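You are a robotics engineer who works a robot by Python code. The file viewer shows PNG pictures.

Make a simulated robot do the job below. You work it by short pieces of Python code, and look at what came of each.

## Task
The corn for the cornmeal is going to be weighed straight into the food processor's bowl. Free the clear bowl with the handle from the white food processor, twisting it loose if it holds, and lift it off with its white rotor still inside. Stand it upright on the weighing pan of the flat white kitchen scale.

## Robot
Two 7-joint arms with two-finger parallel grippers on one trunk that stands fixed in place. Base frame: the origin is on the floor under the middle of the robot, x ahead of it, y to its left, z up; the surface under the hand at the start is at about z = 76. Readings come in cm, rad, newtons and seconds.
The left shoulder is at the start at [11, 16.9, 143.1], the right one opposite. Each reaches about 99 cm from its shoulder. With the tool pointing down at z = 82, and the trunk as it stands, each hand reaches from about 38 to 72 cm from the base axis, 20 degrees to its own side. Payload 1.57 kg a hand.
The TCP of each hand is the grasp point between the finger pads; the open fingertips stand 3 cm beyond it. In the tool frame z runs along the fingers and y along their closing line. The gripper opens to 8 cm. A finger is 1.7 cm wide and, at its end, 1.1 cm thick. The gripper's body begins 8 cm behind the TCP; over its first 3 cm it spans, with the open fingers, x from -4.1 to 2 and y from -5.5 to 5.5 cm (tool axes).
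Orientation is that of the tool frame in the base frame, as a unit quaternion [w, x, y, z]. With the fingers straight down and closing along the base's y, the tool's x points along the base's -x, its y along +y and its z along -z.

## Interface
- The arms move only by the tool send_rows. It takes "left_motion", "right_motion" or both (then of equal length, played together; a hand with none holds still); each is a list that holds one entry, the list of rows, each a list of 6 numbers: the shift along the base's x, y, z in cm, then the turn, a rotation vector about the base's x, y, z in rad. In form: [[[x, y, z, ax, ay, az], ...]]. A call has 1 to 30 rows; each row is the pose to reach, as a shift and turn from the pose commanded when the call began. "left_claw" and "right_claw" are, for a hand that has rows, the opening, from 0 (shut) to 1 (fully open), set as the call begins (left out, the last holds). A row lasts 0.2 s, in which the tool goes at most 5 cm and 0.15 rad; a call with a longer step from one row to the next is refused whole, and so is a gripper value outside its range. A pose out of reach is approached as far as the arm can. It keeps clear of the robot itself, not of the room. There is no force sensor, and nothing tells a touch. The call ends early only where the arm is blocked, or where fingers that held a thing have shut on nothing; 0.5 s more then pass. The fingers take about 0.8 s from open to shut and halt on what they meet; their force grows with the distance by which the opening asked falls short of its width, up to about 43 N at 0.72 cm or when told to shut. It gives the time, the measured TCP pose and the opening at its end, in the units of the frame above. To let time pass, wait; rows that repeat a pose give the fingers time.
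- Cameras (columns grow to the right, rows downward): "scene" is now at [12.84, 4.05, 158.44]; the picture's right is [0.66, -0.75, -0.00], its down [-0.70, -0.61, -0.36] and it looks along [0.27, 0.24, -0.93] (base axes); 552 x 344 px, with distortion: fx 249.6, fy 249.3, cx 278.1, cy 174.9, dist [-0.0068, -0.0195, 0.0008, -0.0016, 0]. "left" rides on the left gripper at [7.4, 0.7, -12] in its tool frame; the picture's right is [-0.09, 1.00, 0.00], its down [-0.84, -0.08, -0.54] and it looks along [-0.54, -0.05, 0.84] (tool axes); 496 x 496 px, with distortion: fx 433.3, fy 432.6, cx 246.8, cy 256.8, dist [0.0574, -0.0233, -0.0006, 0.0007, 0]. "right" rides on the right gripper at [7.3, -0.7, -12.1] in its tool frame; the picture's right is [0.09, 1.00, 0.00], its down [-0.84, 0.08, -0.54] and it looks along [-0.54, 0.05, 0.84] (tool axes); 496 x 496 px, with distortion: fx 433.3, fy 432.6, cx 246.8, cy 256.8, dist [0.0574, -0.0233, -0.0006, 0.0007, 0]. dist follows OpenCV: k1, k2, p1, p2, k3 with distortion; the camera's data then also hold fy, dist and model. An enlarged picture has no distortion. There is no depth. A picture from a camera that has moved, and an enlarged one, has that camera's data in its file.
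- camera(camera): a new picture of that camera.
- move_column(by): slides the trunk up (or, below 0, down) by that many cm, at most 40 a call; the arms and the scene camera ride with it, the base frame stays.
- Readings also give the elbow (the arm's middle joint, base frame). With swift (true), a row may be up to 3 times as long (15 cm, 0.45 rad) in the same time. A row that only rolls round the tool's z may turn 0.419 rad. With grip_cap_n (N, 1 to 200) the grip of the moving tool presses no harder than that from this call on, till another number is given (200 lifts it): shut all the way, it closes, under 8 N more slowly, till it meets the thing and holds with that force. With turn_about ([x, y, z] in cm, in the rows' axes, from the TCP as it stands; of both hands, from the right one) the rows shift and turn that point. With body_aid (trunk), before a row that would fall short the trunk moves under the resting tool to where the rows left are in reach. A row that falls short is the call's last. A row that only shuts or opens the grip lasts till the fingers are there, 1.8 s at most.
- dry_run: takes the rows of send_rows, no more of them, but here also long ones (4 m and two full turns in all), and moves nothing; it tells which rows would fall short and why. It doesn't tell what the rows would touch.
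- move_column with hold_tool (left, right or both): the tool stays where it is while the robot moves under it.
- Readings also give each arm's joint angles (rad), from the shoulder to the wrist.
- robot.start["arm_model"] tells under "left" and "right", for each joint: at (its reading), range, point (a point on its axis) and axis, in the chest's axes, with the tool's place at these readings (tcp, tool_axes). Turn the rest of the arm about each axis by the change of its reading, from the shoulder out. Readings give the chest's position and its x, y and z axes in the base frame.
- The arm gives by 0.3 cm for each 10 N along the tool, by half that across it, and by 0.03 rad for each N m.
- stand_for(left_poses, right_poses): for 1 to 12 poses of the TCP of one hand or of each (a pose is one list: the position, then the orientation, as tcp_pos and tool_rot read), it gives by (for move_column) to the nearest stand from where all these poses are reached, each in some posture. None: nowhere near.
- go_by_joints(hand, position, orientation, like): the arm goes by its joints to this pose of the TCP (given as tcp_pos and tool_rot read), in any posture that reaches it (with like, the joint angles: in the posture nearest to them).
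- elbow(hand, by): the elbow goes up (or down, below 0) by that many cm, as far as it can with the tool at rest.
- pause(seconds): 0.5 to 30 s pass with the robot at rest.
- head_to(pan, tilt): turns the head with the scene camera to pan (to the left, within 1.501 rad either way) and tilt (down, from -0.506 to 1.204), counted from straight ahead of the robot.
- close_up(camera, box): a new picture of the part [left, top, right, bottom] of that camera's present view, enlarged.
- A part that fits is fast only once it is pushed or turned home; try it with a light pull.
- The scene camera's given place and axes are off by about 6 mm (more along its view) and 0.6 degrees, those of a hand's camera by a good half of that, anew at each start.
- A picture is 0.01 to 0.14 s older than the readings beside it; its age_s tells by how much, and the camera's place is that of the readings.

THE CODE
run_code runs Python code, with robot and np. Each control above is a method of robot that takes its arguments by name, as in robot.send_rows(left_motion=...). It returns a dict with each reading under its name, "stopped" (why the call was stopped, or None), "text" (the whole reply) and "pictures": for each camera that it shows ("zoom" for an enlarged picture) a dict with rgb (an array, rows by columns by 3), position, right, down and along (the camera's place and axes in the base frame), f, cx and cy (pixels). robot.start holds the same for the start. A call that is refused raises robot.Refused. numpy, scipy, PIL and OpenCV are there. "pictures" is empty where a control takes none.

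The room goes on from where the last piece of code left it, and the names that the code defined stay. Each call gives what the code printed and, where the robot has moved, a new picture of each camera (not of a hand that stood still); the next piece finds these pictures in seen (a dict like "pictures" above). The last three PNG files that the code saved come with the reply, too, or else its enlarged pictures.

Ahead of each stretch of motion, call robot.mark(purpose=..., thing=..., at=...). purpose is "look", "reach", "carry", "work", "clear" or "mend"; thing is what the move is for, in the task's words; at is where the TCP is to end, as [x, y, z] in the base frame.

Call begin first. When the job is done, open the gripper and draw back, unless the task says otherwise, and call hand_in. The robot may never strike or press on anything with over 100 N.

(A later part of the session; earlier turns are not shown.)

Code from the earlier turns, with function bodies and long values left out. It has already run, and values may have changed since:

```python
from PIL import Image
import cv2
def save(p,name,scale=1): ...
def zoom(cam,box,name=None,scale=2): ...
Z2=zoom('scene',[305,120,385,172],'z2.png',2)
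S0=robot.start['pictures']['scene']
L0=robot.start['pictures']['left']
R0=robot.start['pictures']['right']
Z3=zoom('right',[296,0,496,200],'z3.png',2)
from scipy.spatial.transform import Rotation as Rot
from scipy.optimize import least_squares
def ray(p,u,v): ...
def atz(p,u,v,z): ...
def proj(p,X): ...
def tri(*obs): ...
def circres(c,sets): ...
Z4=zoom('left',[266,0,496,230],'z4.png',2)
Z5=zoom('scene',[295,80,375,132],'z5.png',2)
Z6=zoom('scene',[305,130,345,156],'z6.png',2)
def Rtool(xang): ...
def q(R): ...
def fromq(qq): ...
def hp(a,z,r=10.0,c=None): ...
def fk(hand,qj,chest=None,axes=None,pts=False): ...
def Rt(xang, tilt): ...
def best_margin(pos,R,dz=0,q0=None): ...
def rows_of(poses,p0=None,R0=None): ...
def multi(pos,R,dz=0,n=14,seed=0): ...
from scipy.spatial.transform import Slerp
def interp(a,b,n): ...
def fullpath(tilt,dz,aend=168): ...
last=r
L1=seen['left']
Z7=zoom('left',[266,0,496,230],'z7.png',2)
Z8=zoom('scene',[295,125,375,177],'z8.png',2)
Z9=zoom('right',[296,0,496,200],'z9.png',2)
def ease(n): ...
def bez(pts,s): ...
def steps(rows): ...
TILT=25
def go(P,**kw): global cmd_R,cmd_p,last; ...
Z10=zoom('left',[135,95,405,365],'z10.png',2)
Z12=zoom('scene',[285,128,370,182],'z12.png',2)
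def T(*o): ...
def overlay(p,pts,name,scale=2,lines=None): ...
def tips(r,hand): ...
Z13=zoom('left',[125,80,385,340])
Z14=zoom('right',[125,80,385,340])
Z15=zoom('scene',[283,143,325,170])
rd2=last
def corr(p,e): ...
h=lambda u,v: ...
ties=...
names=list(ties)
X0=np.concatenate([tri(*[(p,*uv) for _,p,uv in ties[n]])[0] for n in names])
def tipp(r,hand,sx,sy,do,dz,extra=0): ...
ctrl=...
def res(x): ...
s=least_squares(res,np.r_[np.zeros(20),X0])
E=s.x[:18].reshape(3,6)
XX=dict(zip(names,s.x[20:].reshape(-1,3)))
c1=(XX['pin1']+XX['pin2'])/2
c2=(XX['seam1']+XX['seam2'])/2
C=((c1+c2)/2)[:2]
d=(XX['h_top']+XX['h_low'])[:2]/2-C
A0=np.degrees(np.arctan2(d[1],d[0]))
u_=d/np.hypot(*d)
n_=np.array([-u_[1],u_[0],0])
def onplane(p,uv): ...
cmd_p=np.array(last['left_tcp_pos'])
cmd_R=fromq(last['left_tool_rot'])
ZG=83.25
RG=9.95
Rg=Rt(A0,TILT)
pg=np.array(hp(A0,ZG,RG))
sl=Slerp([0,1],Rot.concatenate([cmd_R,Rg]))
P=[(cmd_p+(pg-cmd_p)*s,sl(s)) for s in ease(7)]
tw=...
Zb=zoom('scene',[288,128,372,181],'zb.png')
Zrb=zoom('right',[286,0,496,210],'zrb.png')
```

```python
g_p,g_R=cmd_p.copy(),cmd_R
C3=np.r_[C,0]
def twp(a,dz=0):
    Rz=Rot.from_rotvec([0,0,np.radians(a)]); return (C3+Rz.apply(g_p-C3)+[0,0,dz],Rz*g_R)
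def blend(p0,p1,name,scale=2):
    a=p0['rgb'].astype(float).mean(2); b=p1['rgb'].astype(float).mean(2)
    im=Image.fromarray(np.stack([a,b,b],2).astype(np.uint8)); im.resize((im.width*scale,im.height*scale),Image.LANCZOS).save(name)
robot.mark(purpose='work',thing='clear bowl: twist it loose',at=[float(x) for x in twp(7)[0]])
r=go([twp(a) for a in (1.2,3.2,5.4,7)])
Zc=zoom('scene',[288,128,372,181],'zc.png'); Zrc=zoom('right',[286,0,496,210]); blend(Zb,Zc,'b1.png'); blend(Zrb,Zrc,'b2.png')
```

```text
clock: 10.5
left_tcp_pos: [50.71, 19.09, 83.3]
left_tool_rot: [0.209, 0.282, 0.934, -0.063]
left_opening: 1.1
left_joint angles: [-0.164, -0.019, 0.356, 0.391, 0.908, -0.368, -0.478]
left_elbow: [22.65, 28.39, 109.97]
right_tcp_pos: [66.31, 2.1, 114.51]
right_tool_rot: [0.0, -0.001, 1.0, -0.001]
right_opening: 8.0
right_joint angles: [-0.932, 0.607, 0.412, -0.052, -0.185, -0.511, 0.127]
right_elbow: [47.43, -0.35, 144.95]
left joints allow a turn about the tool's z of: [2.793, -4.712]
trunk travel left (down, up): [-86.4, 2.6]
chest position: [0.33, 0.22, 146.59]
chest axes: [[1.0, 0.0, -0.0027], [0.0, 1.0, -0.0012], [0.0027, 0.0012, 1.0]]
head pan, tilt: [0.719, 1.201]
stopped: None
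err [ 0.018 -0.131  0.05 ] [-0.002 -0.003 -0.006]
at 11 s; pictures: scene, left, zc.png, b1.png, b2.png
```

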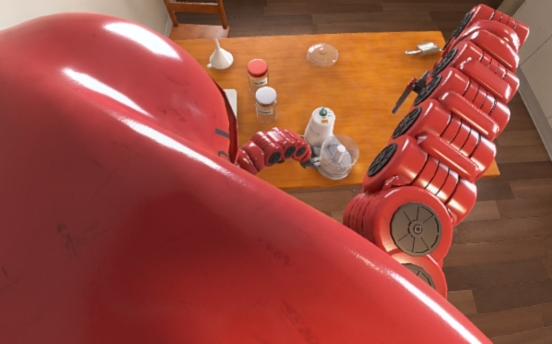

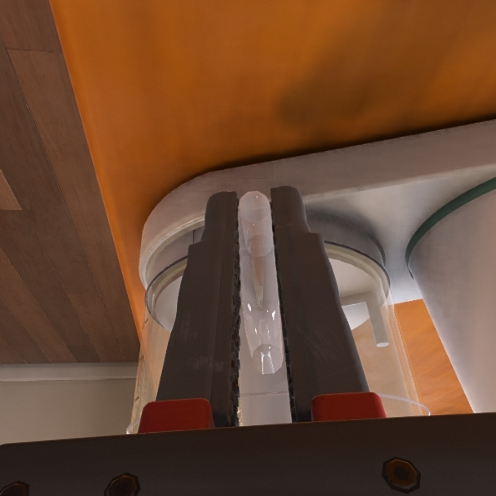

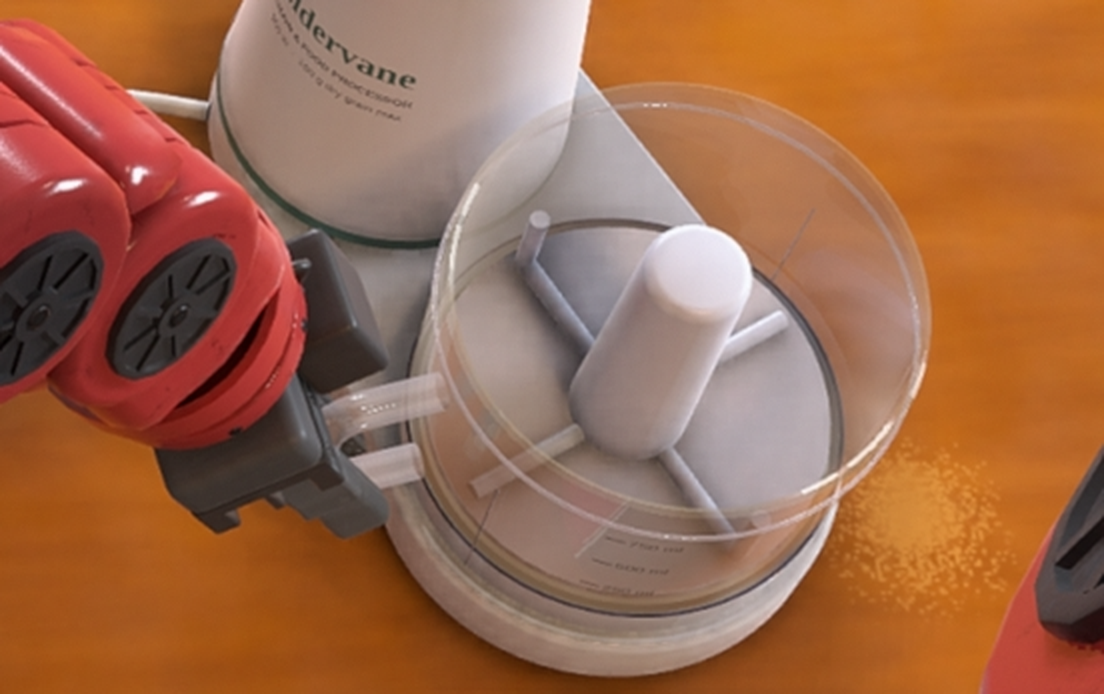

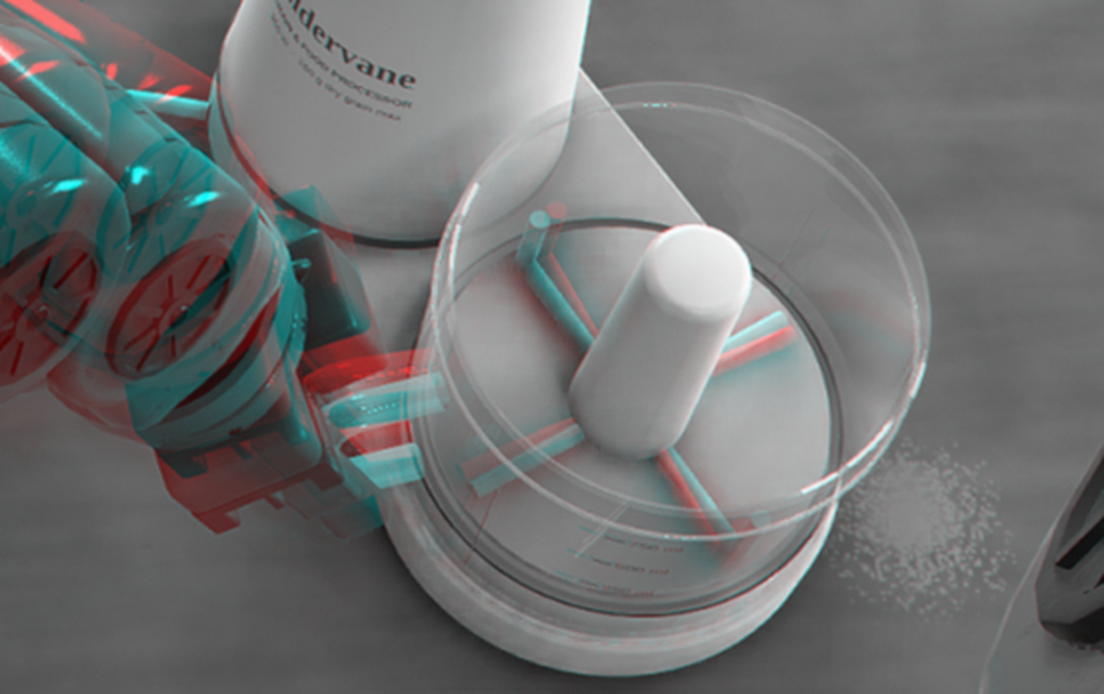

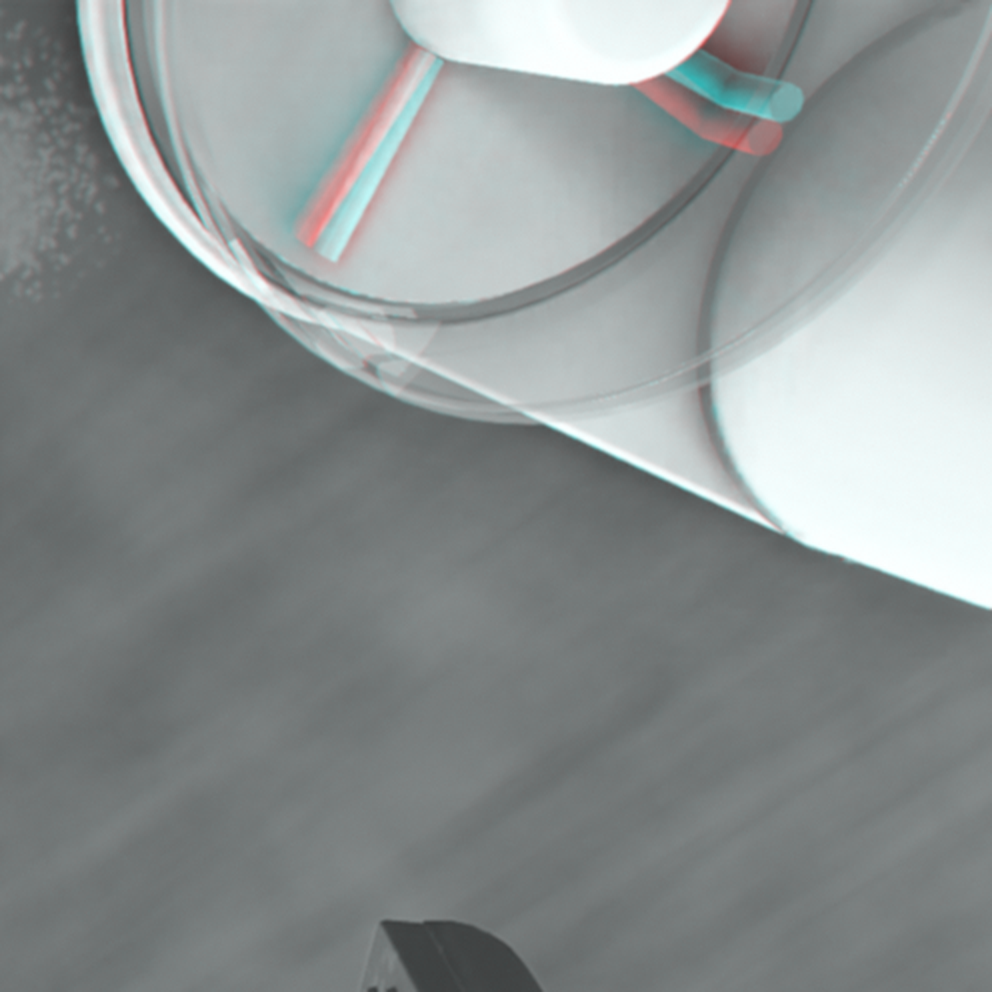

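```python
def track(p0,p1,box,z,m=40):
    l,t,r_,b=box
    g=lambda p:cv2.GaussianBlur(p['rgb'].astype(np.float32).mean(2),(0,0),1)
    a,bb=g(p0),g(p1); a=a-cv2.GaussianBlur(a,(0,0),6); bb=bb-cv2.GaussianBlur(bb,(0,0),6)
    l0,t0=max(0,l-m),max(0,t-m)
    M=cv2.matchTemplate(bb[t0:b+m,l0:r_+m],a[t:b,l:r_],cv2.TM_CCOEFF_NORMED); _,sc,_,(x,y)=cv2.minMaxLoc(M)
    du,dv=x+l0-l,y+t0-t; u,v=(l+r_)/2,(t+b)/2
    return atz(p1,u+du,v+dv,z)-atz(p0,u,v,z),sc
BOX=(150,20,215,65)
print(track(Zb,Zc,BOX,87))
ang=7
for tgt in (15,23,31):
    robot.mark(purpose='work',thing='clear bowl: twist it loose',at=[float(x) for x in twp(tgt)[0]])
    r=go([twp(ang+(tgt-ang)*s) for s in (.3,.7,1)]); ang=tgt
    Zc=zoom('scene',[288,128,372,181],'zc.png'); d,sc=track(Zb,Zc,BOX,87); print('ANGLE',ang,'tower moved',d,sc)
    e=(fromq(r['left_tool_rot'])*cmd_R.inv()).magnitude()
    if np.linalg.norm(d)>0.12 or sc<0.6 or e>0.015 or r['stopped']: break
Zrc=zoom('right',[286,0,496,210]); blend(Zb,Zc,'b1.png'); blend(Zrb,Zrc,'b2.png')
```

```text
(array([-0.   ,  0.031,  0.   ]), 0.9462327361106873)
clock: 11.9
left_tcp_pos: [50.0, 18.06, 83.21]
left_tool_rot: [0.213, 0.214, 0.952, -0.047]
left_opening: 1.1
left_joint angles: [-0.194, -0.04, 0.342, 0.417, 0.766, -0.365, -0.211]
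left_elbow: [21.63, 27.78, 109.65]
right_tcp_pos: [66.35, 2.08, 114.49]
right_tool_rot: [0.0, -0.001, 1.0, -0.001]
right_opening: 8.0
right_joint angles: [-0.932, 0.607, 0.412, -0.052, -0.183, -0.511, 0.127]
right_elbow: [47.18, -0.57, 144.39]
left joints allow a turn about the tool's z of: [3.142, -4.538]
trunk travel left (down, up): [-86.4, 2.6]
chest position: [0.35, 0.2, 146.6]
chest axes: [[1.0, 0.0001, -0.0029], [-0.0001, 1.0, -0.0011], [0.0029, 0.0011, 1.0]]
head pan, tilt: [0.719, 1.201]
stopped: None
err [-0.003  0.046 -0.04 ] [ 0.    -0.004 -0.001]
ANGLE 15 tower moved [0.01  0.018 0.   ] 0.9577150940895081
clock: 13.0
left_tcp_pos: [49.59, 16.86, 83.14]
left_tool_rot: [0.216, 0.148, 0.965, -0.034]
left_opening: 1.1
left_joint angles: [-0.204, -0.051, 0.293, 0.44, 0.576, -0.379, 0.005]
left_elbow: [20.91, 25.65, 108.93]
right_tcp_pos: [66.29, 2.06, 114.52]
right_tool_rot: [0.0, -0.001, 1.0, -0.001]
right_opening: 8.0
right_joint angles: [-0.932, 0.607, 0.412, -0.052, -0.183, -0.511, 0.127]
right_elbow: [47.26, -0.36, 144.63]
left joints allow a turn about the tool's z of: [3.491, -4.363]
trunk travel left (down, up): [-86.4, 2.6]
chest position: [0.28, 0.17, 146.61]
chest axes: [[1.0, 0.0, -0.0024], [0.0, 1.0, -0.0009], [0.0024, 0.0009, 1.0]]
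head pan, tilt: [0.719, 1.201]
stopped: None
err [ 0.101  0.138 -0.11 ] [-0.003 -0.004 -0.004]
ANGLE 23 tower moved [-0.009  0.008  0.   ] 0.9846587181091309
clock: 14.1
left_tcp_pos: [49.12, 15.42, 83.17]
left_tool_rot: [0.217, 0.08, 0.973, -0.017]
left_opening: 1.1
left_joint angles: [-0.229, -0.056, 0.232, 0.457, 0.375, -0.4, 0.19]
left_elbow: [19.99, 23.18, 108.17]
right_tcp_pos: [66.33, 2.07, 114.5]
right_tool_rot: [0.0, -0.001, 1.0, -0.001]
right_opening: 8.0
right_joint angles: [-0.932, 0.607, 0.412, -0.052, -0.183, -0.511, 0.127]
right_elbow: [47.26, -0.36, 144.63]
left joints allow a turn about the tool's z of: [3.84, -4.189]
trunk travel left (down, up): [-86.4, 2.6]
chest position: [0.33, 0.17, 146.6]
chest axes: [[1.0, 0.0001, -0.0028], [-0.0001, 1.0, -0.0009], [0.0028, 0.0009, 1.0]]
head pan, tilt: [0.719, 1.201]
stopped: None
err [-0.04   0.049 -0.08 ] [ 0.001 -0.003 -0.002]
ANGLE 31 tower moved [0.005 0.01  0.   ] 0.987430989742279
at 14 s; pictures: scene, left, zc.png, b1.png, b2.png
```

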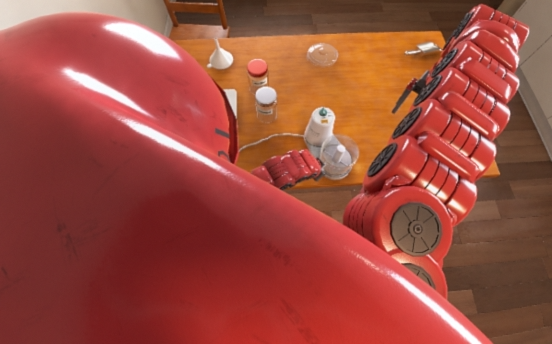

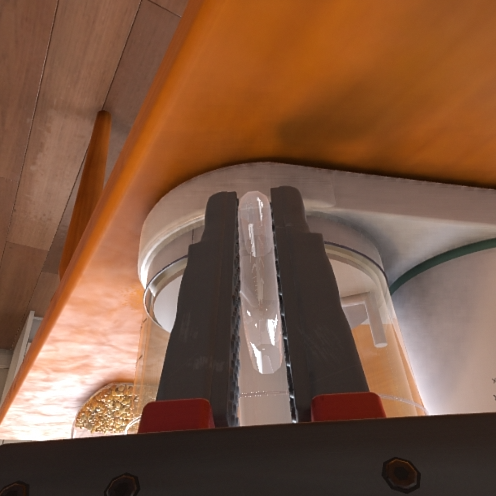

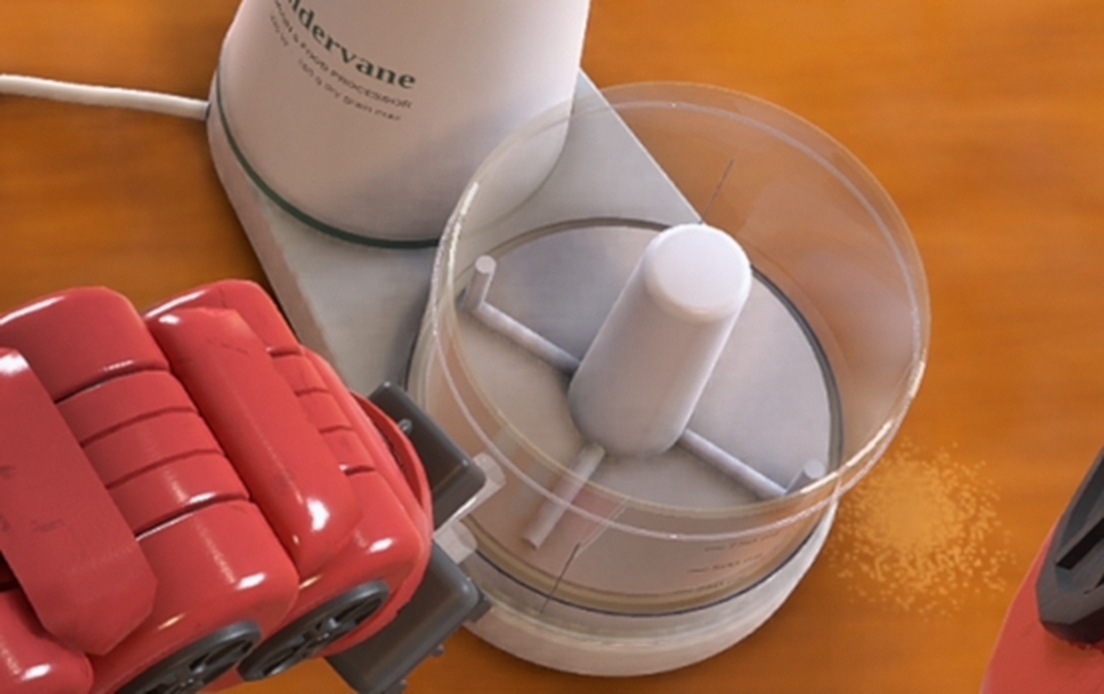

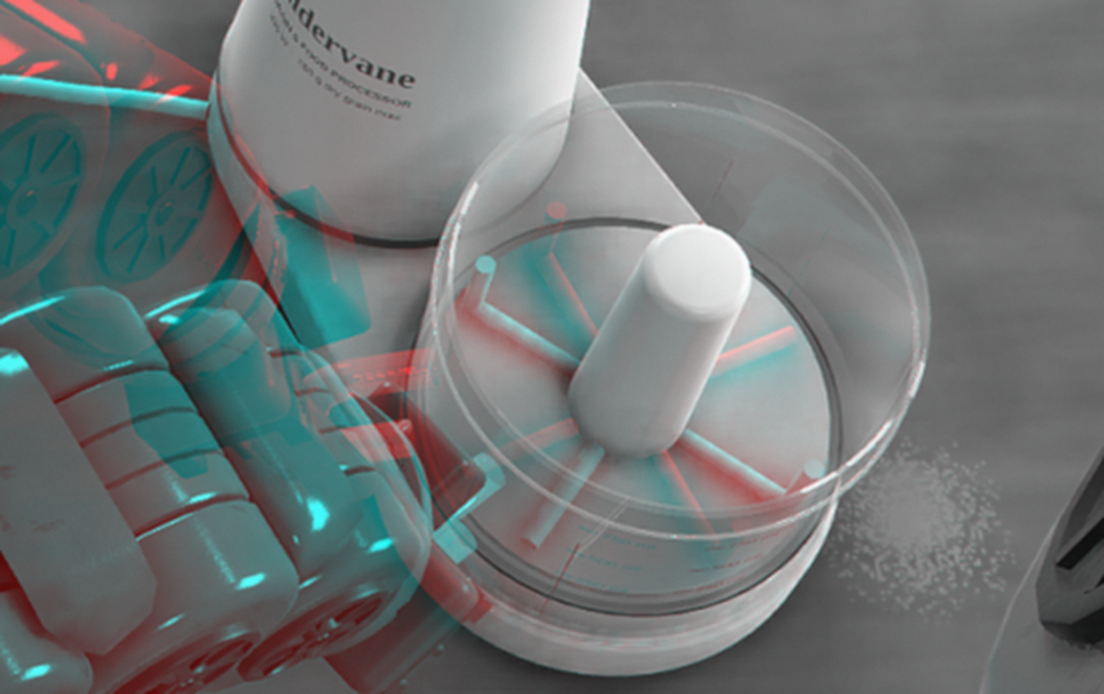

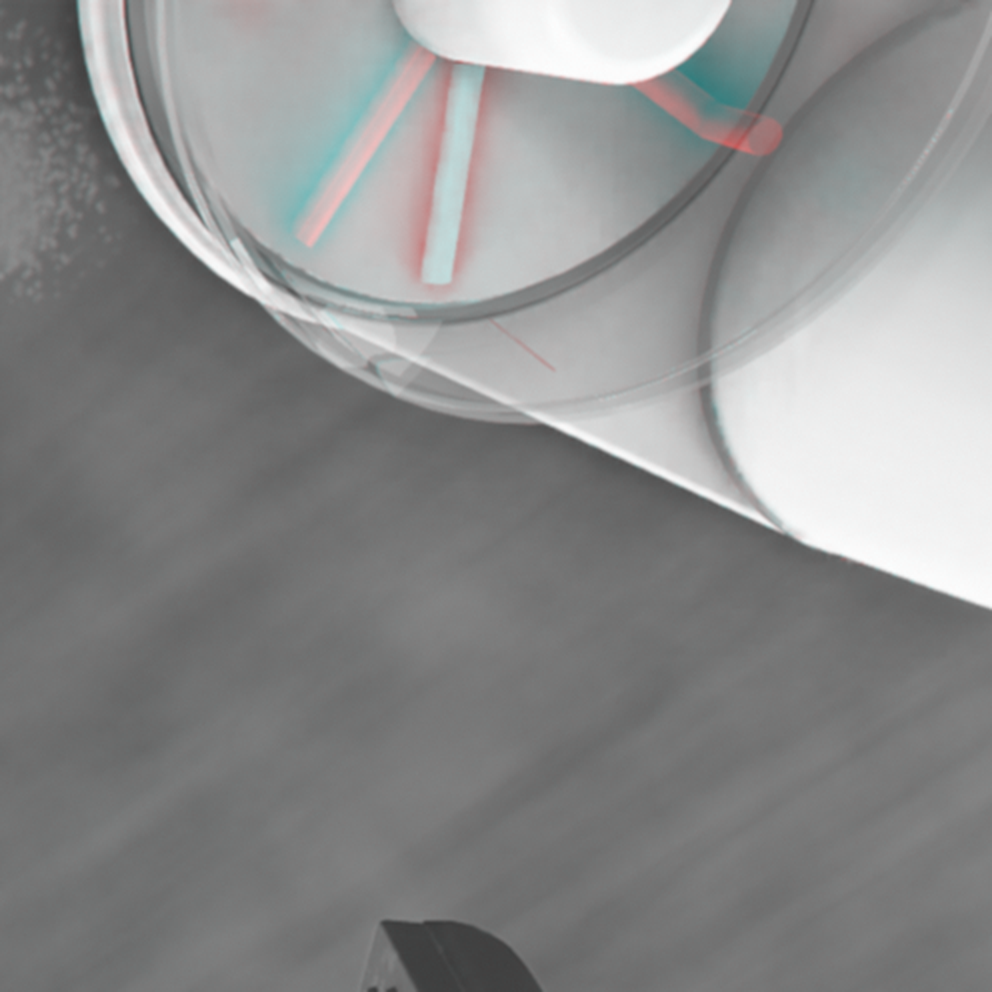

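```python
Zl0=zoom('left',[100,100,440,440]); rd31=last
robot.mark(purpose='carry',thing='clear bowl with its rotor: lift it off',at=[float(x) for x in twp(31,11)[0]])
r=go([twp(31,z) for z in (.2,.5,.7)])
Zd=zoom('scene',[288,128,372,181]); print(track(Zb,Zd,BOX,87))
Zrd=zoom('right',[286,0,496,210]); Zl1=zoom('left',[100,100,440,440]); blend(Zc,Zd,'b1.png'); blend(Zrc,Zrd,'b2.png'); blend(Zl0,Zl1,'b3.png')
```

```text
clock: 15.1
left_tcp_pos: [49.08, 15.57, 83.61]
left_tool_rot: [0.209, 0.077, 0.975, -0.018]
left_opening: 1.11
left_joint angles: [-0.216, -0.054, 0.232, 0.463, 0.382, -0.414, 0.194]
left_elbow: [20.33, 23.22, 108.27]
right_tcp_pos: [66.33, 2.13, 114.53]
right_tool_rot: [-0.001, -0.001, 1.0, -0.001]
right_opening: 8.0
right_joint angles: [-0.934, 0.607, 0.414, -0.052, -0.185, -0.511, 0.127]
right_elbow: [47.07, 0.09, 144.76]
left joints allow a turn about the tool's z of: [3.84, -4.189]
trunk travel left (down, up): [-86.4, 2.6]
chest position: [0.57, 0.2, 146.42]
chest axes: [[1.0, 0.0001, -0.0034], [-0.0001, 1.0, -0.0012], [0.0034, 0.0012, 1.0]]
head pan, tilt: [0.719, 1.201]
stopped: None
err [-0.08   0.199 -0.34 ] [-0.001  0.014  0.003]
(array([0.277, 0.139, 0.   ]), 0.9564090371131897)
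at 15 s; pictures: scene, left, b1.png, b2.png, b3.png
```

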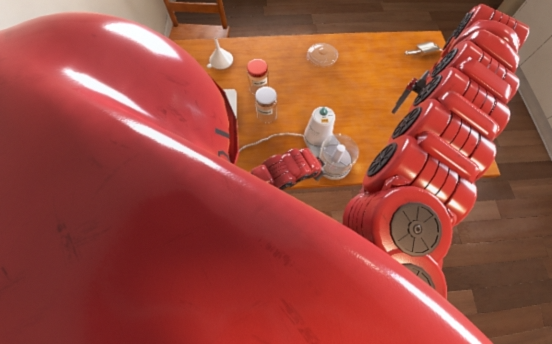

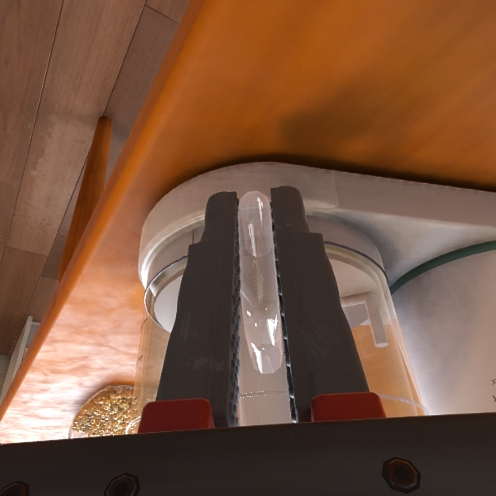

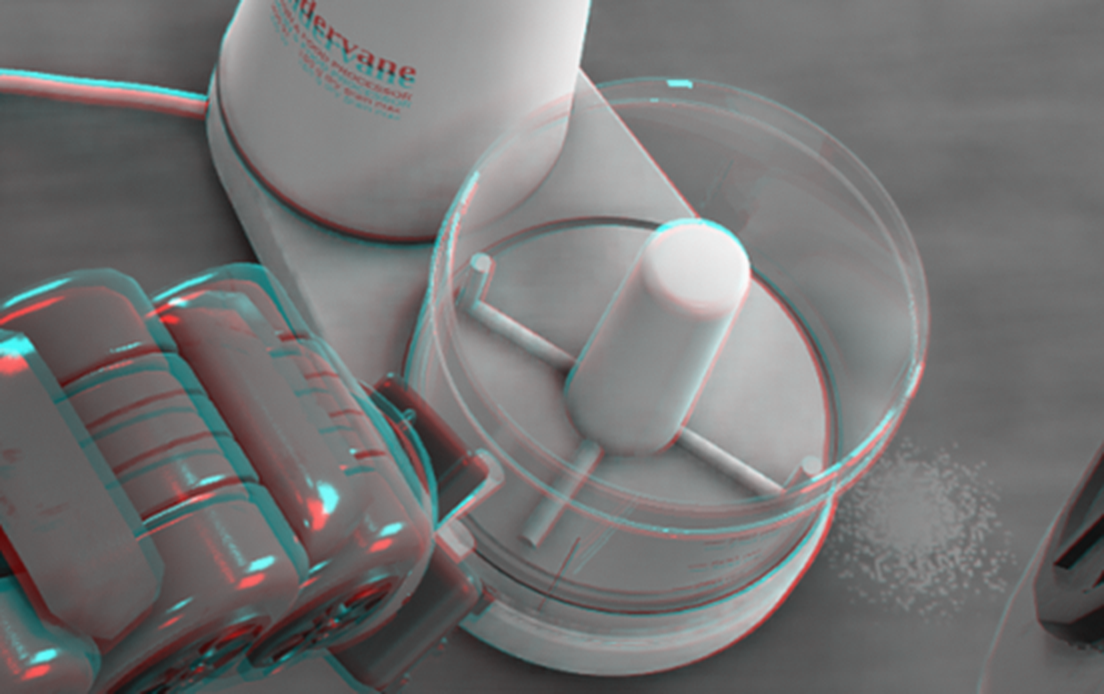

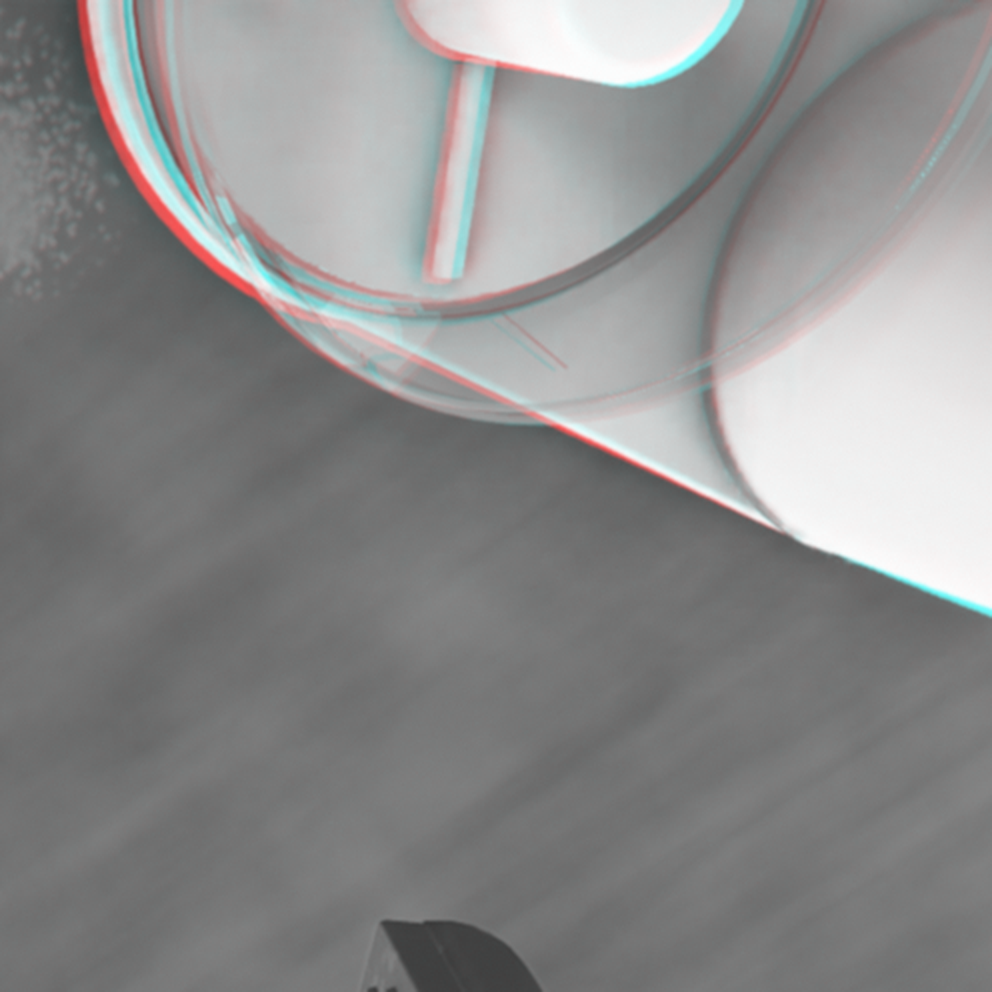

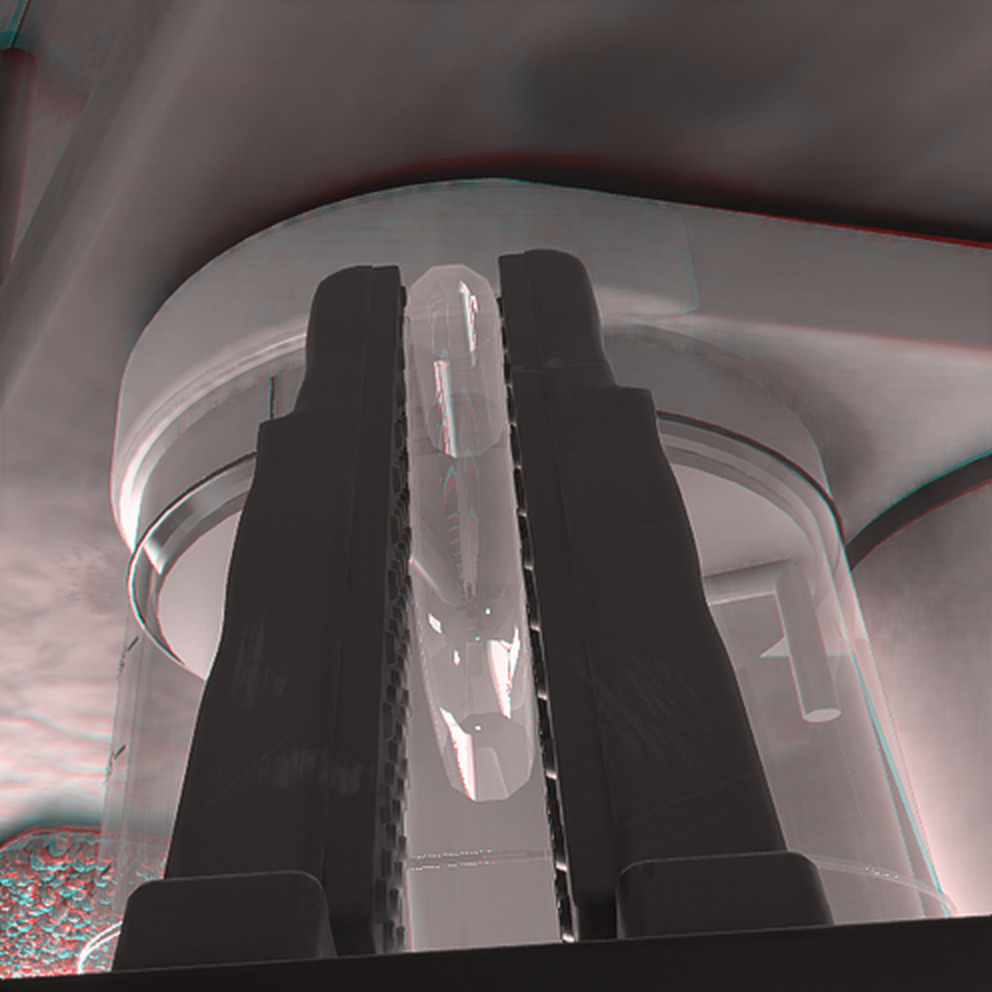

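```python
for aa in (45,60,90):
    print(aa,robot.dry_run(left_motion=[rows_of([twp(a) for a in np.linspace(31,aa,10)]+[twp(aa,z) for z in (3,6,9,12)],cmd_p,cmd_R)])['text'])
first=True
for tgt in (39,47,55,63):
    robot.mark(purpose='work',thing='clear bowl: twist it loose',at=[float(x) for x in twp(tgt)[0]])
    r=go(([twp(31,.35),twp(31,0.03)] if first else [])+[twp(ang+(tgt-ang)*s,0.03) for s in (.3,.7,1)]); ang=tgt; first=False
    Zc=zoom('scene',[288,128,372,181],'zc.png'); d,sc=track(Zb,Zc,BOX,87); print('ANGLE',ang,'tower moved',d,sc)
    e=(fromq(r['left_tool_rot'])*cmd_R.inv()).magnitude()
    if np.linalg.norm(d)>0.12 or sc<0.6 or e>0.013 or r['stopped']: break
Zrc=zoom('right',[286,0,496,210]); blend(Zb,Zc,'b1.png'); blend(Zrb,Zrc,'b2.png')
```

```text
45 every row is in reach
60 every row is in reach
90 every row is in reach
clock: 16.5
left_tcp_pos: [48.98, 13.94, 83.2]
left_tool_rot: [0.218, 0.012, 0.976, -0.003]
left_opening: 1.1
left_joint angles: [-0.271, -0.056, 0.164, 0.464, 0.175, -0.419, 0.353]
left_elbow: [19.61, 20.66, 107.39]
right_tcp_pos: [66.38, 2.06, 114.44]
right_tool_rot: [0.0, -0.001, 1.0, -0.001]
right_opening: 8.0
right_joint angles: [-0.93, 0.606, 0.41, -0.051, -0.182, -0.511, 0.127]
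right_elbow: [47.28, -0.23, 144.73]
left joints allow a turn about the tool's z of: [4.189, -4.014]
trunk travel left (down, up): [-86.4, 2.6]
chest position: [0.38, 0.16, 146.47]
chest axes: [[1.0, 0.0, -0.0029], [0.0, 1.0, -0.0008], [0.0029, 0.0008, 1.0]]
head pan, tilt: [0.719, 1.201]
stopped: None
err [-0.042 -0.048 -0.08 ] [-0.001 -0.003 -0.003]
ANGLE 39 tower moved [ 0.015 -0.012  0.   ] 0.9879413843154907
clock: 17.6
left_tcp_pos: [49.07, 12.65, 83.28]
left_tool_rot: [0.218, -0.054, 0.974, 0.012]
left_opening: 1.1
left_joint angles: [-0.321, -0.047, 0.101, 0.463, -0.007, -0.436, 0.504]
left_elbow: [19.78, 17.8, 107.05]
right_tcp_pos: [66.33, 2.06, 114.46]
right_tool_rot: [0.0, -0.001, 1.0, -0.001]
right_opening: 8.0
right_joint angles: [-0.929, 0.606, 0.41, -0.051, -0.182, -0.511, 0.127]
right_elbow: [47.28, -0.23, 144.73]
left joints allow a turn about the tool's z of: [4.363, -3.665]
trunk travel left (down, up): [-86.4, 2.6]
chest position: [0.27, 0.14, 146.62]
chest axes: [[1.0, 0.0001, -0.0024], [-0.0001, 1.0, -0.0007], [0.0024, 0.0007, 1.0]]
head pan, tilt: [0.719, 1.201]
stopped: None
err [-0.008  0.051  0.   ] [ 0.    -0.004 -0.007]
ANGLE 47 tower moved [-0.009 -0.013  0.   ] 0.9968267679214478
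clock: 18.6
left_tcp_pos: [49.4, 11.26, 83.15]
left_tool_rot: [0.216, -0.124, 0.968, 0.028]
left_opening: 1.1
left_joint angles: [-0.372, -0.031, 0.045, 0.454, -0.176, -0.456, 0.656]
left_elbow: [20.8, 14.88, 106.94]
right_tcp_pos: [66.35, 2.03, 114.46]
right_tool_rot: [0.0, -0.001, 1.0, -0.001]
right_opening: 8.0
right_joint angles: [-0.93, 0.607, 0.412, -0.052, -0.183, -0.511, 0.127]
right_elbow: [47.28, -0.23, 144.73]
left joints allow a turn about the tool's z of: [4.538, -3.316]
trunk travel left (down, up): [-86.4, 2.6]
chest position: [0.3, 0.12, 146.61]
chest axes: [[1.0, 0.0, -0.0026], [0.0, 1.0, -0.0005], [0.0026, 0.0005, 1.0]]
head pan, tilt: [0.719, 1.201]
stopped: None
err [ 0.074  0.029 -0.13 ] [ 0.001 -0.003 -0.003]
ANGLE 55 tower moved [ 0.01  -0.021  0.   ] 0.9852452874183655
clock: 19.7
left_tcp_pos: [49.75, 9.86, 83.23]
left_tool_rot: [0.215, -0.192, 0.957, 0.042]
left_opening: 1.1
left_joint angles: [-0.41, -0.012, -0.002, 0.436, -0.319, -0.468, 0.81]
left_elbow: [21.13, 12.5, 106.78]
right_tcp_pos: [66.36, 2.02, 114.46]
right_tool_rot: [0.0, -0.001, 1.0, -0.001]
right_opening: 8.0
right_joint angles: [-0.93, 0.607, 0.412, -0.052, -0.183, -0.511, 0.127]
right_elbow: [47.28, -0.23, 144.73]
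left joints allow a turn about the tool's z of: [4.712, -2.967]
trunk travel left (down, up): [-86.4, 2.6]
chest position: [0.32, 0.1, 146.62]
chest axes: [[1.0, 0.0, -0.0027], [0.0, 1.0, -0.0004], [0.0027, 0.0004, 1.0]]
head pan, tilt: [0.719, 1.201]
stopped: None
err [-0.013 -0.051 -0.05 ] [ 0.    -0.006 -0.002]
ANGLE 63 tower moved [-0.03  -0.001  0.   ] 0.9705254435539246
at 20 s; pictures: scene, left, zc.png, b1.png, b2.png
```

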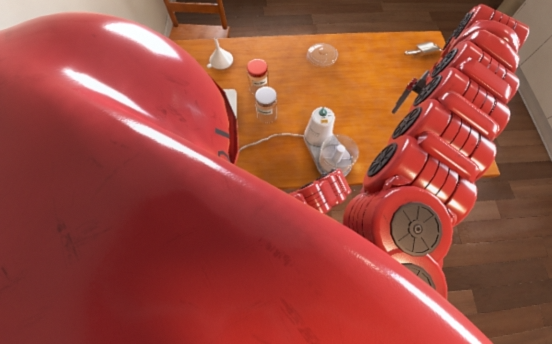

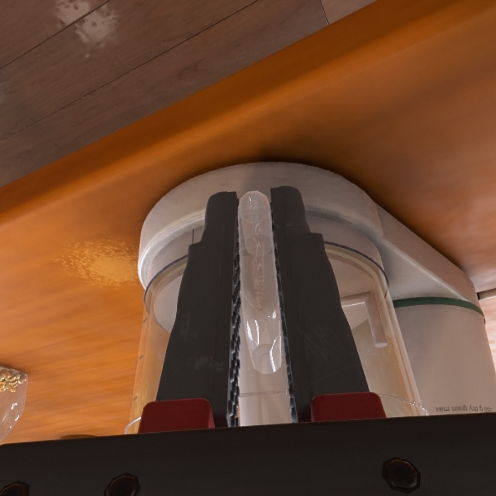

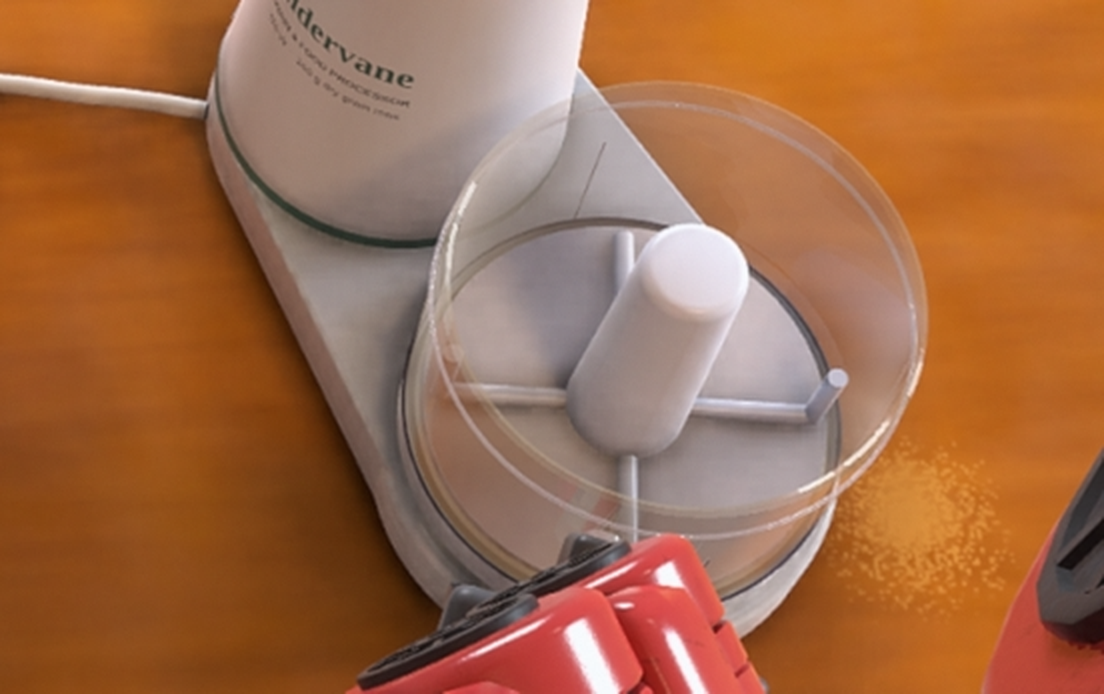

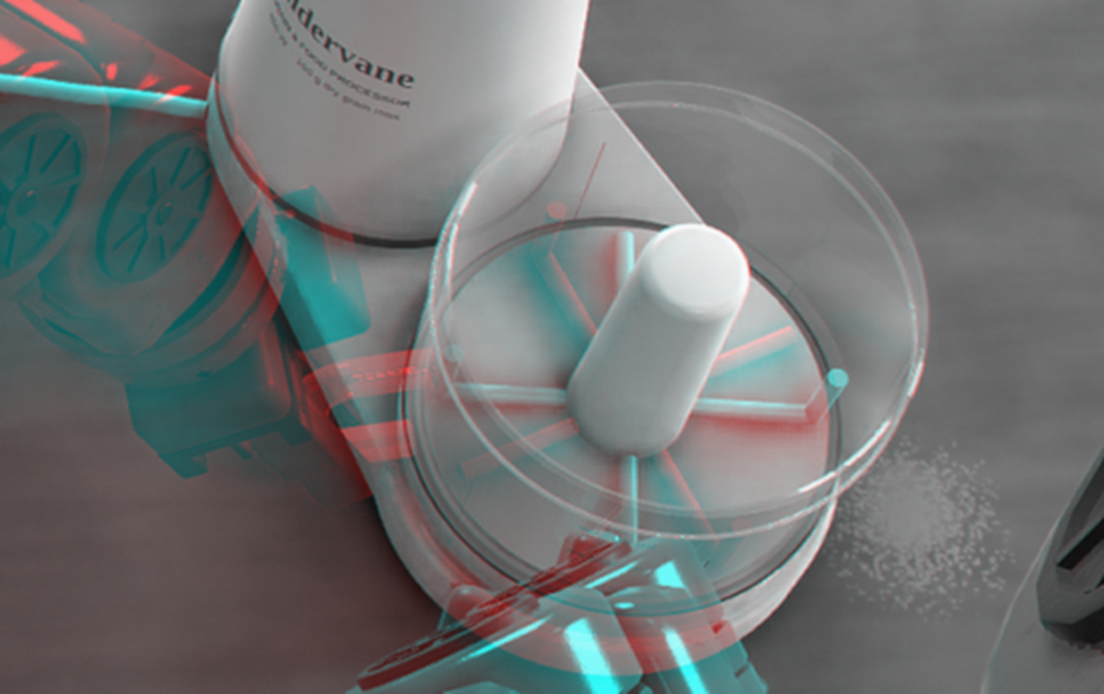

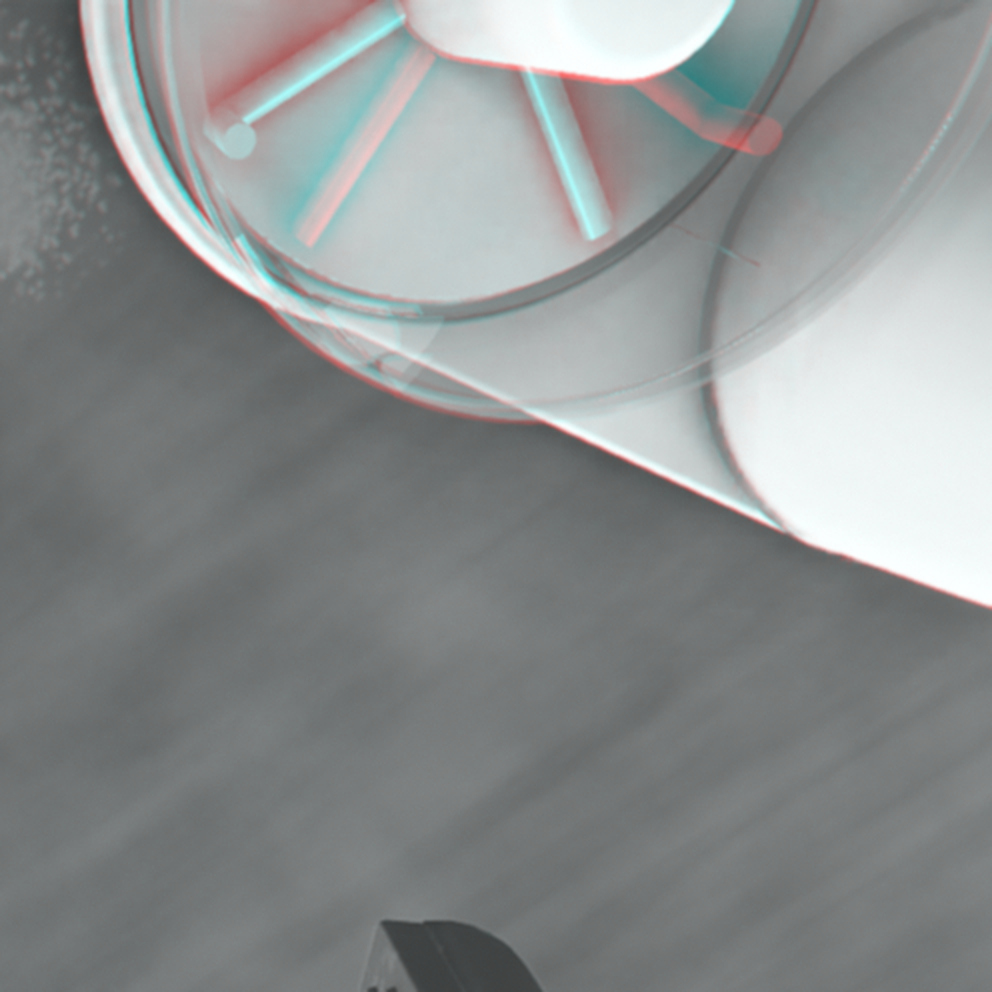

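```python
Zl0=zoom('left',[100,100,440,440]); rd63=last
robot.mark(purpose='carry',thing='clear bowl with its rotor: lift it off',at=[float(x) for x in twp(63,11)[0]])
r=go([twp(63,z) for z in (.2,.5,.7)])
Zd=zoom('scene',[288,128,372,181]); print(track(Zb,Zd,BOX,87))
Zrd=zoom('right',[286,0,496,210]); Zl1=zoom('left',[100,100,440,440]); blend(Zc,Zd,'b1.png'); blend(Zrc,Zrd,'b2.png'); blend(Zl0,Zl1,'b3.png')
```

```text
clock: 20.9
left_tcp_pos: [49.67, 9.74, 83.83]
left_tool_rot: [0.209, -0.193, 0.958, 0.042]
left_opening: 1.1
left_joint angles: [-0.408, -0.012, -0.002, 0.445, -0.312, -0.48, 0.799]
left_elbow: [21.67, 12.42, 106.85]
right_tcp_pos: [66.36, 2.03, 114.45]
right_tool_rot: [0.0, -0.001, 1.0, -0.001]
right_opening: 8.0
right_joint angles: [-0.932, 0.607, 0.412, -0.052, -0.183, -0.511, 0.127]
right_elbow: [47.28, -0.23, 144.73]
left joints allow a turn about the tool's z of: [4.712, -2.967]
trunk travel left (down, up): [-86.4, 2.6]
chest position: [0.4, -0.03, 146.38]
chest axes: [[1.0, 0.0, -0.0029], [0.0, 1.0, -0.0005], [0.0029, 0.0005, 1.0]]
head pan, tilt: [0.719, 1.201]
stopped: None
err [-0.093 -0.171 -0.12 ] [-0.003  0.006  0.   ]
(array([-0.019,  0.021,  0.   ]), 0.9926329255104065)
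at 21 s; pictures: scene, left, b1.png, b2.png, b3.png
```

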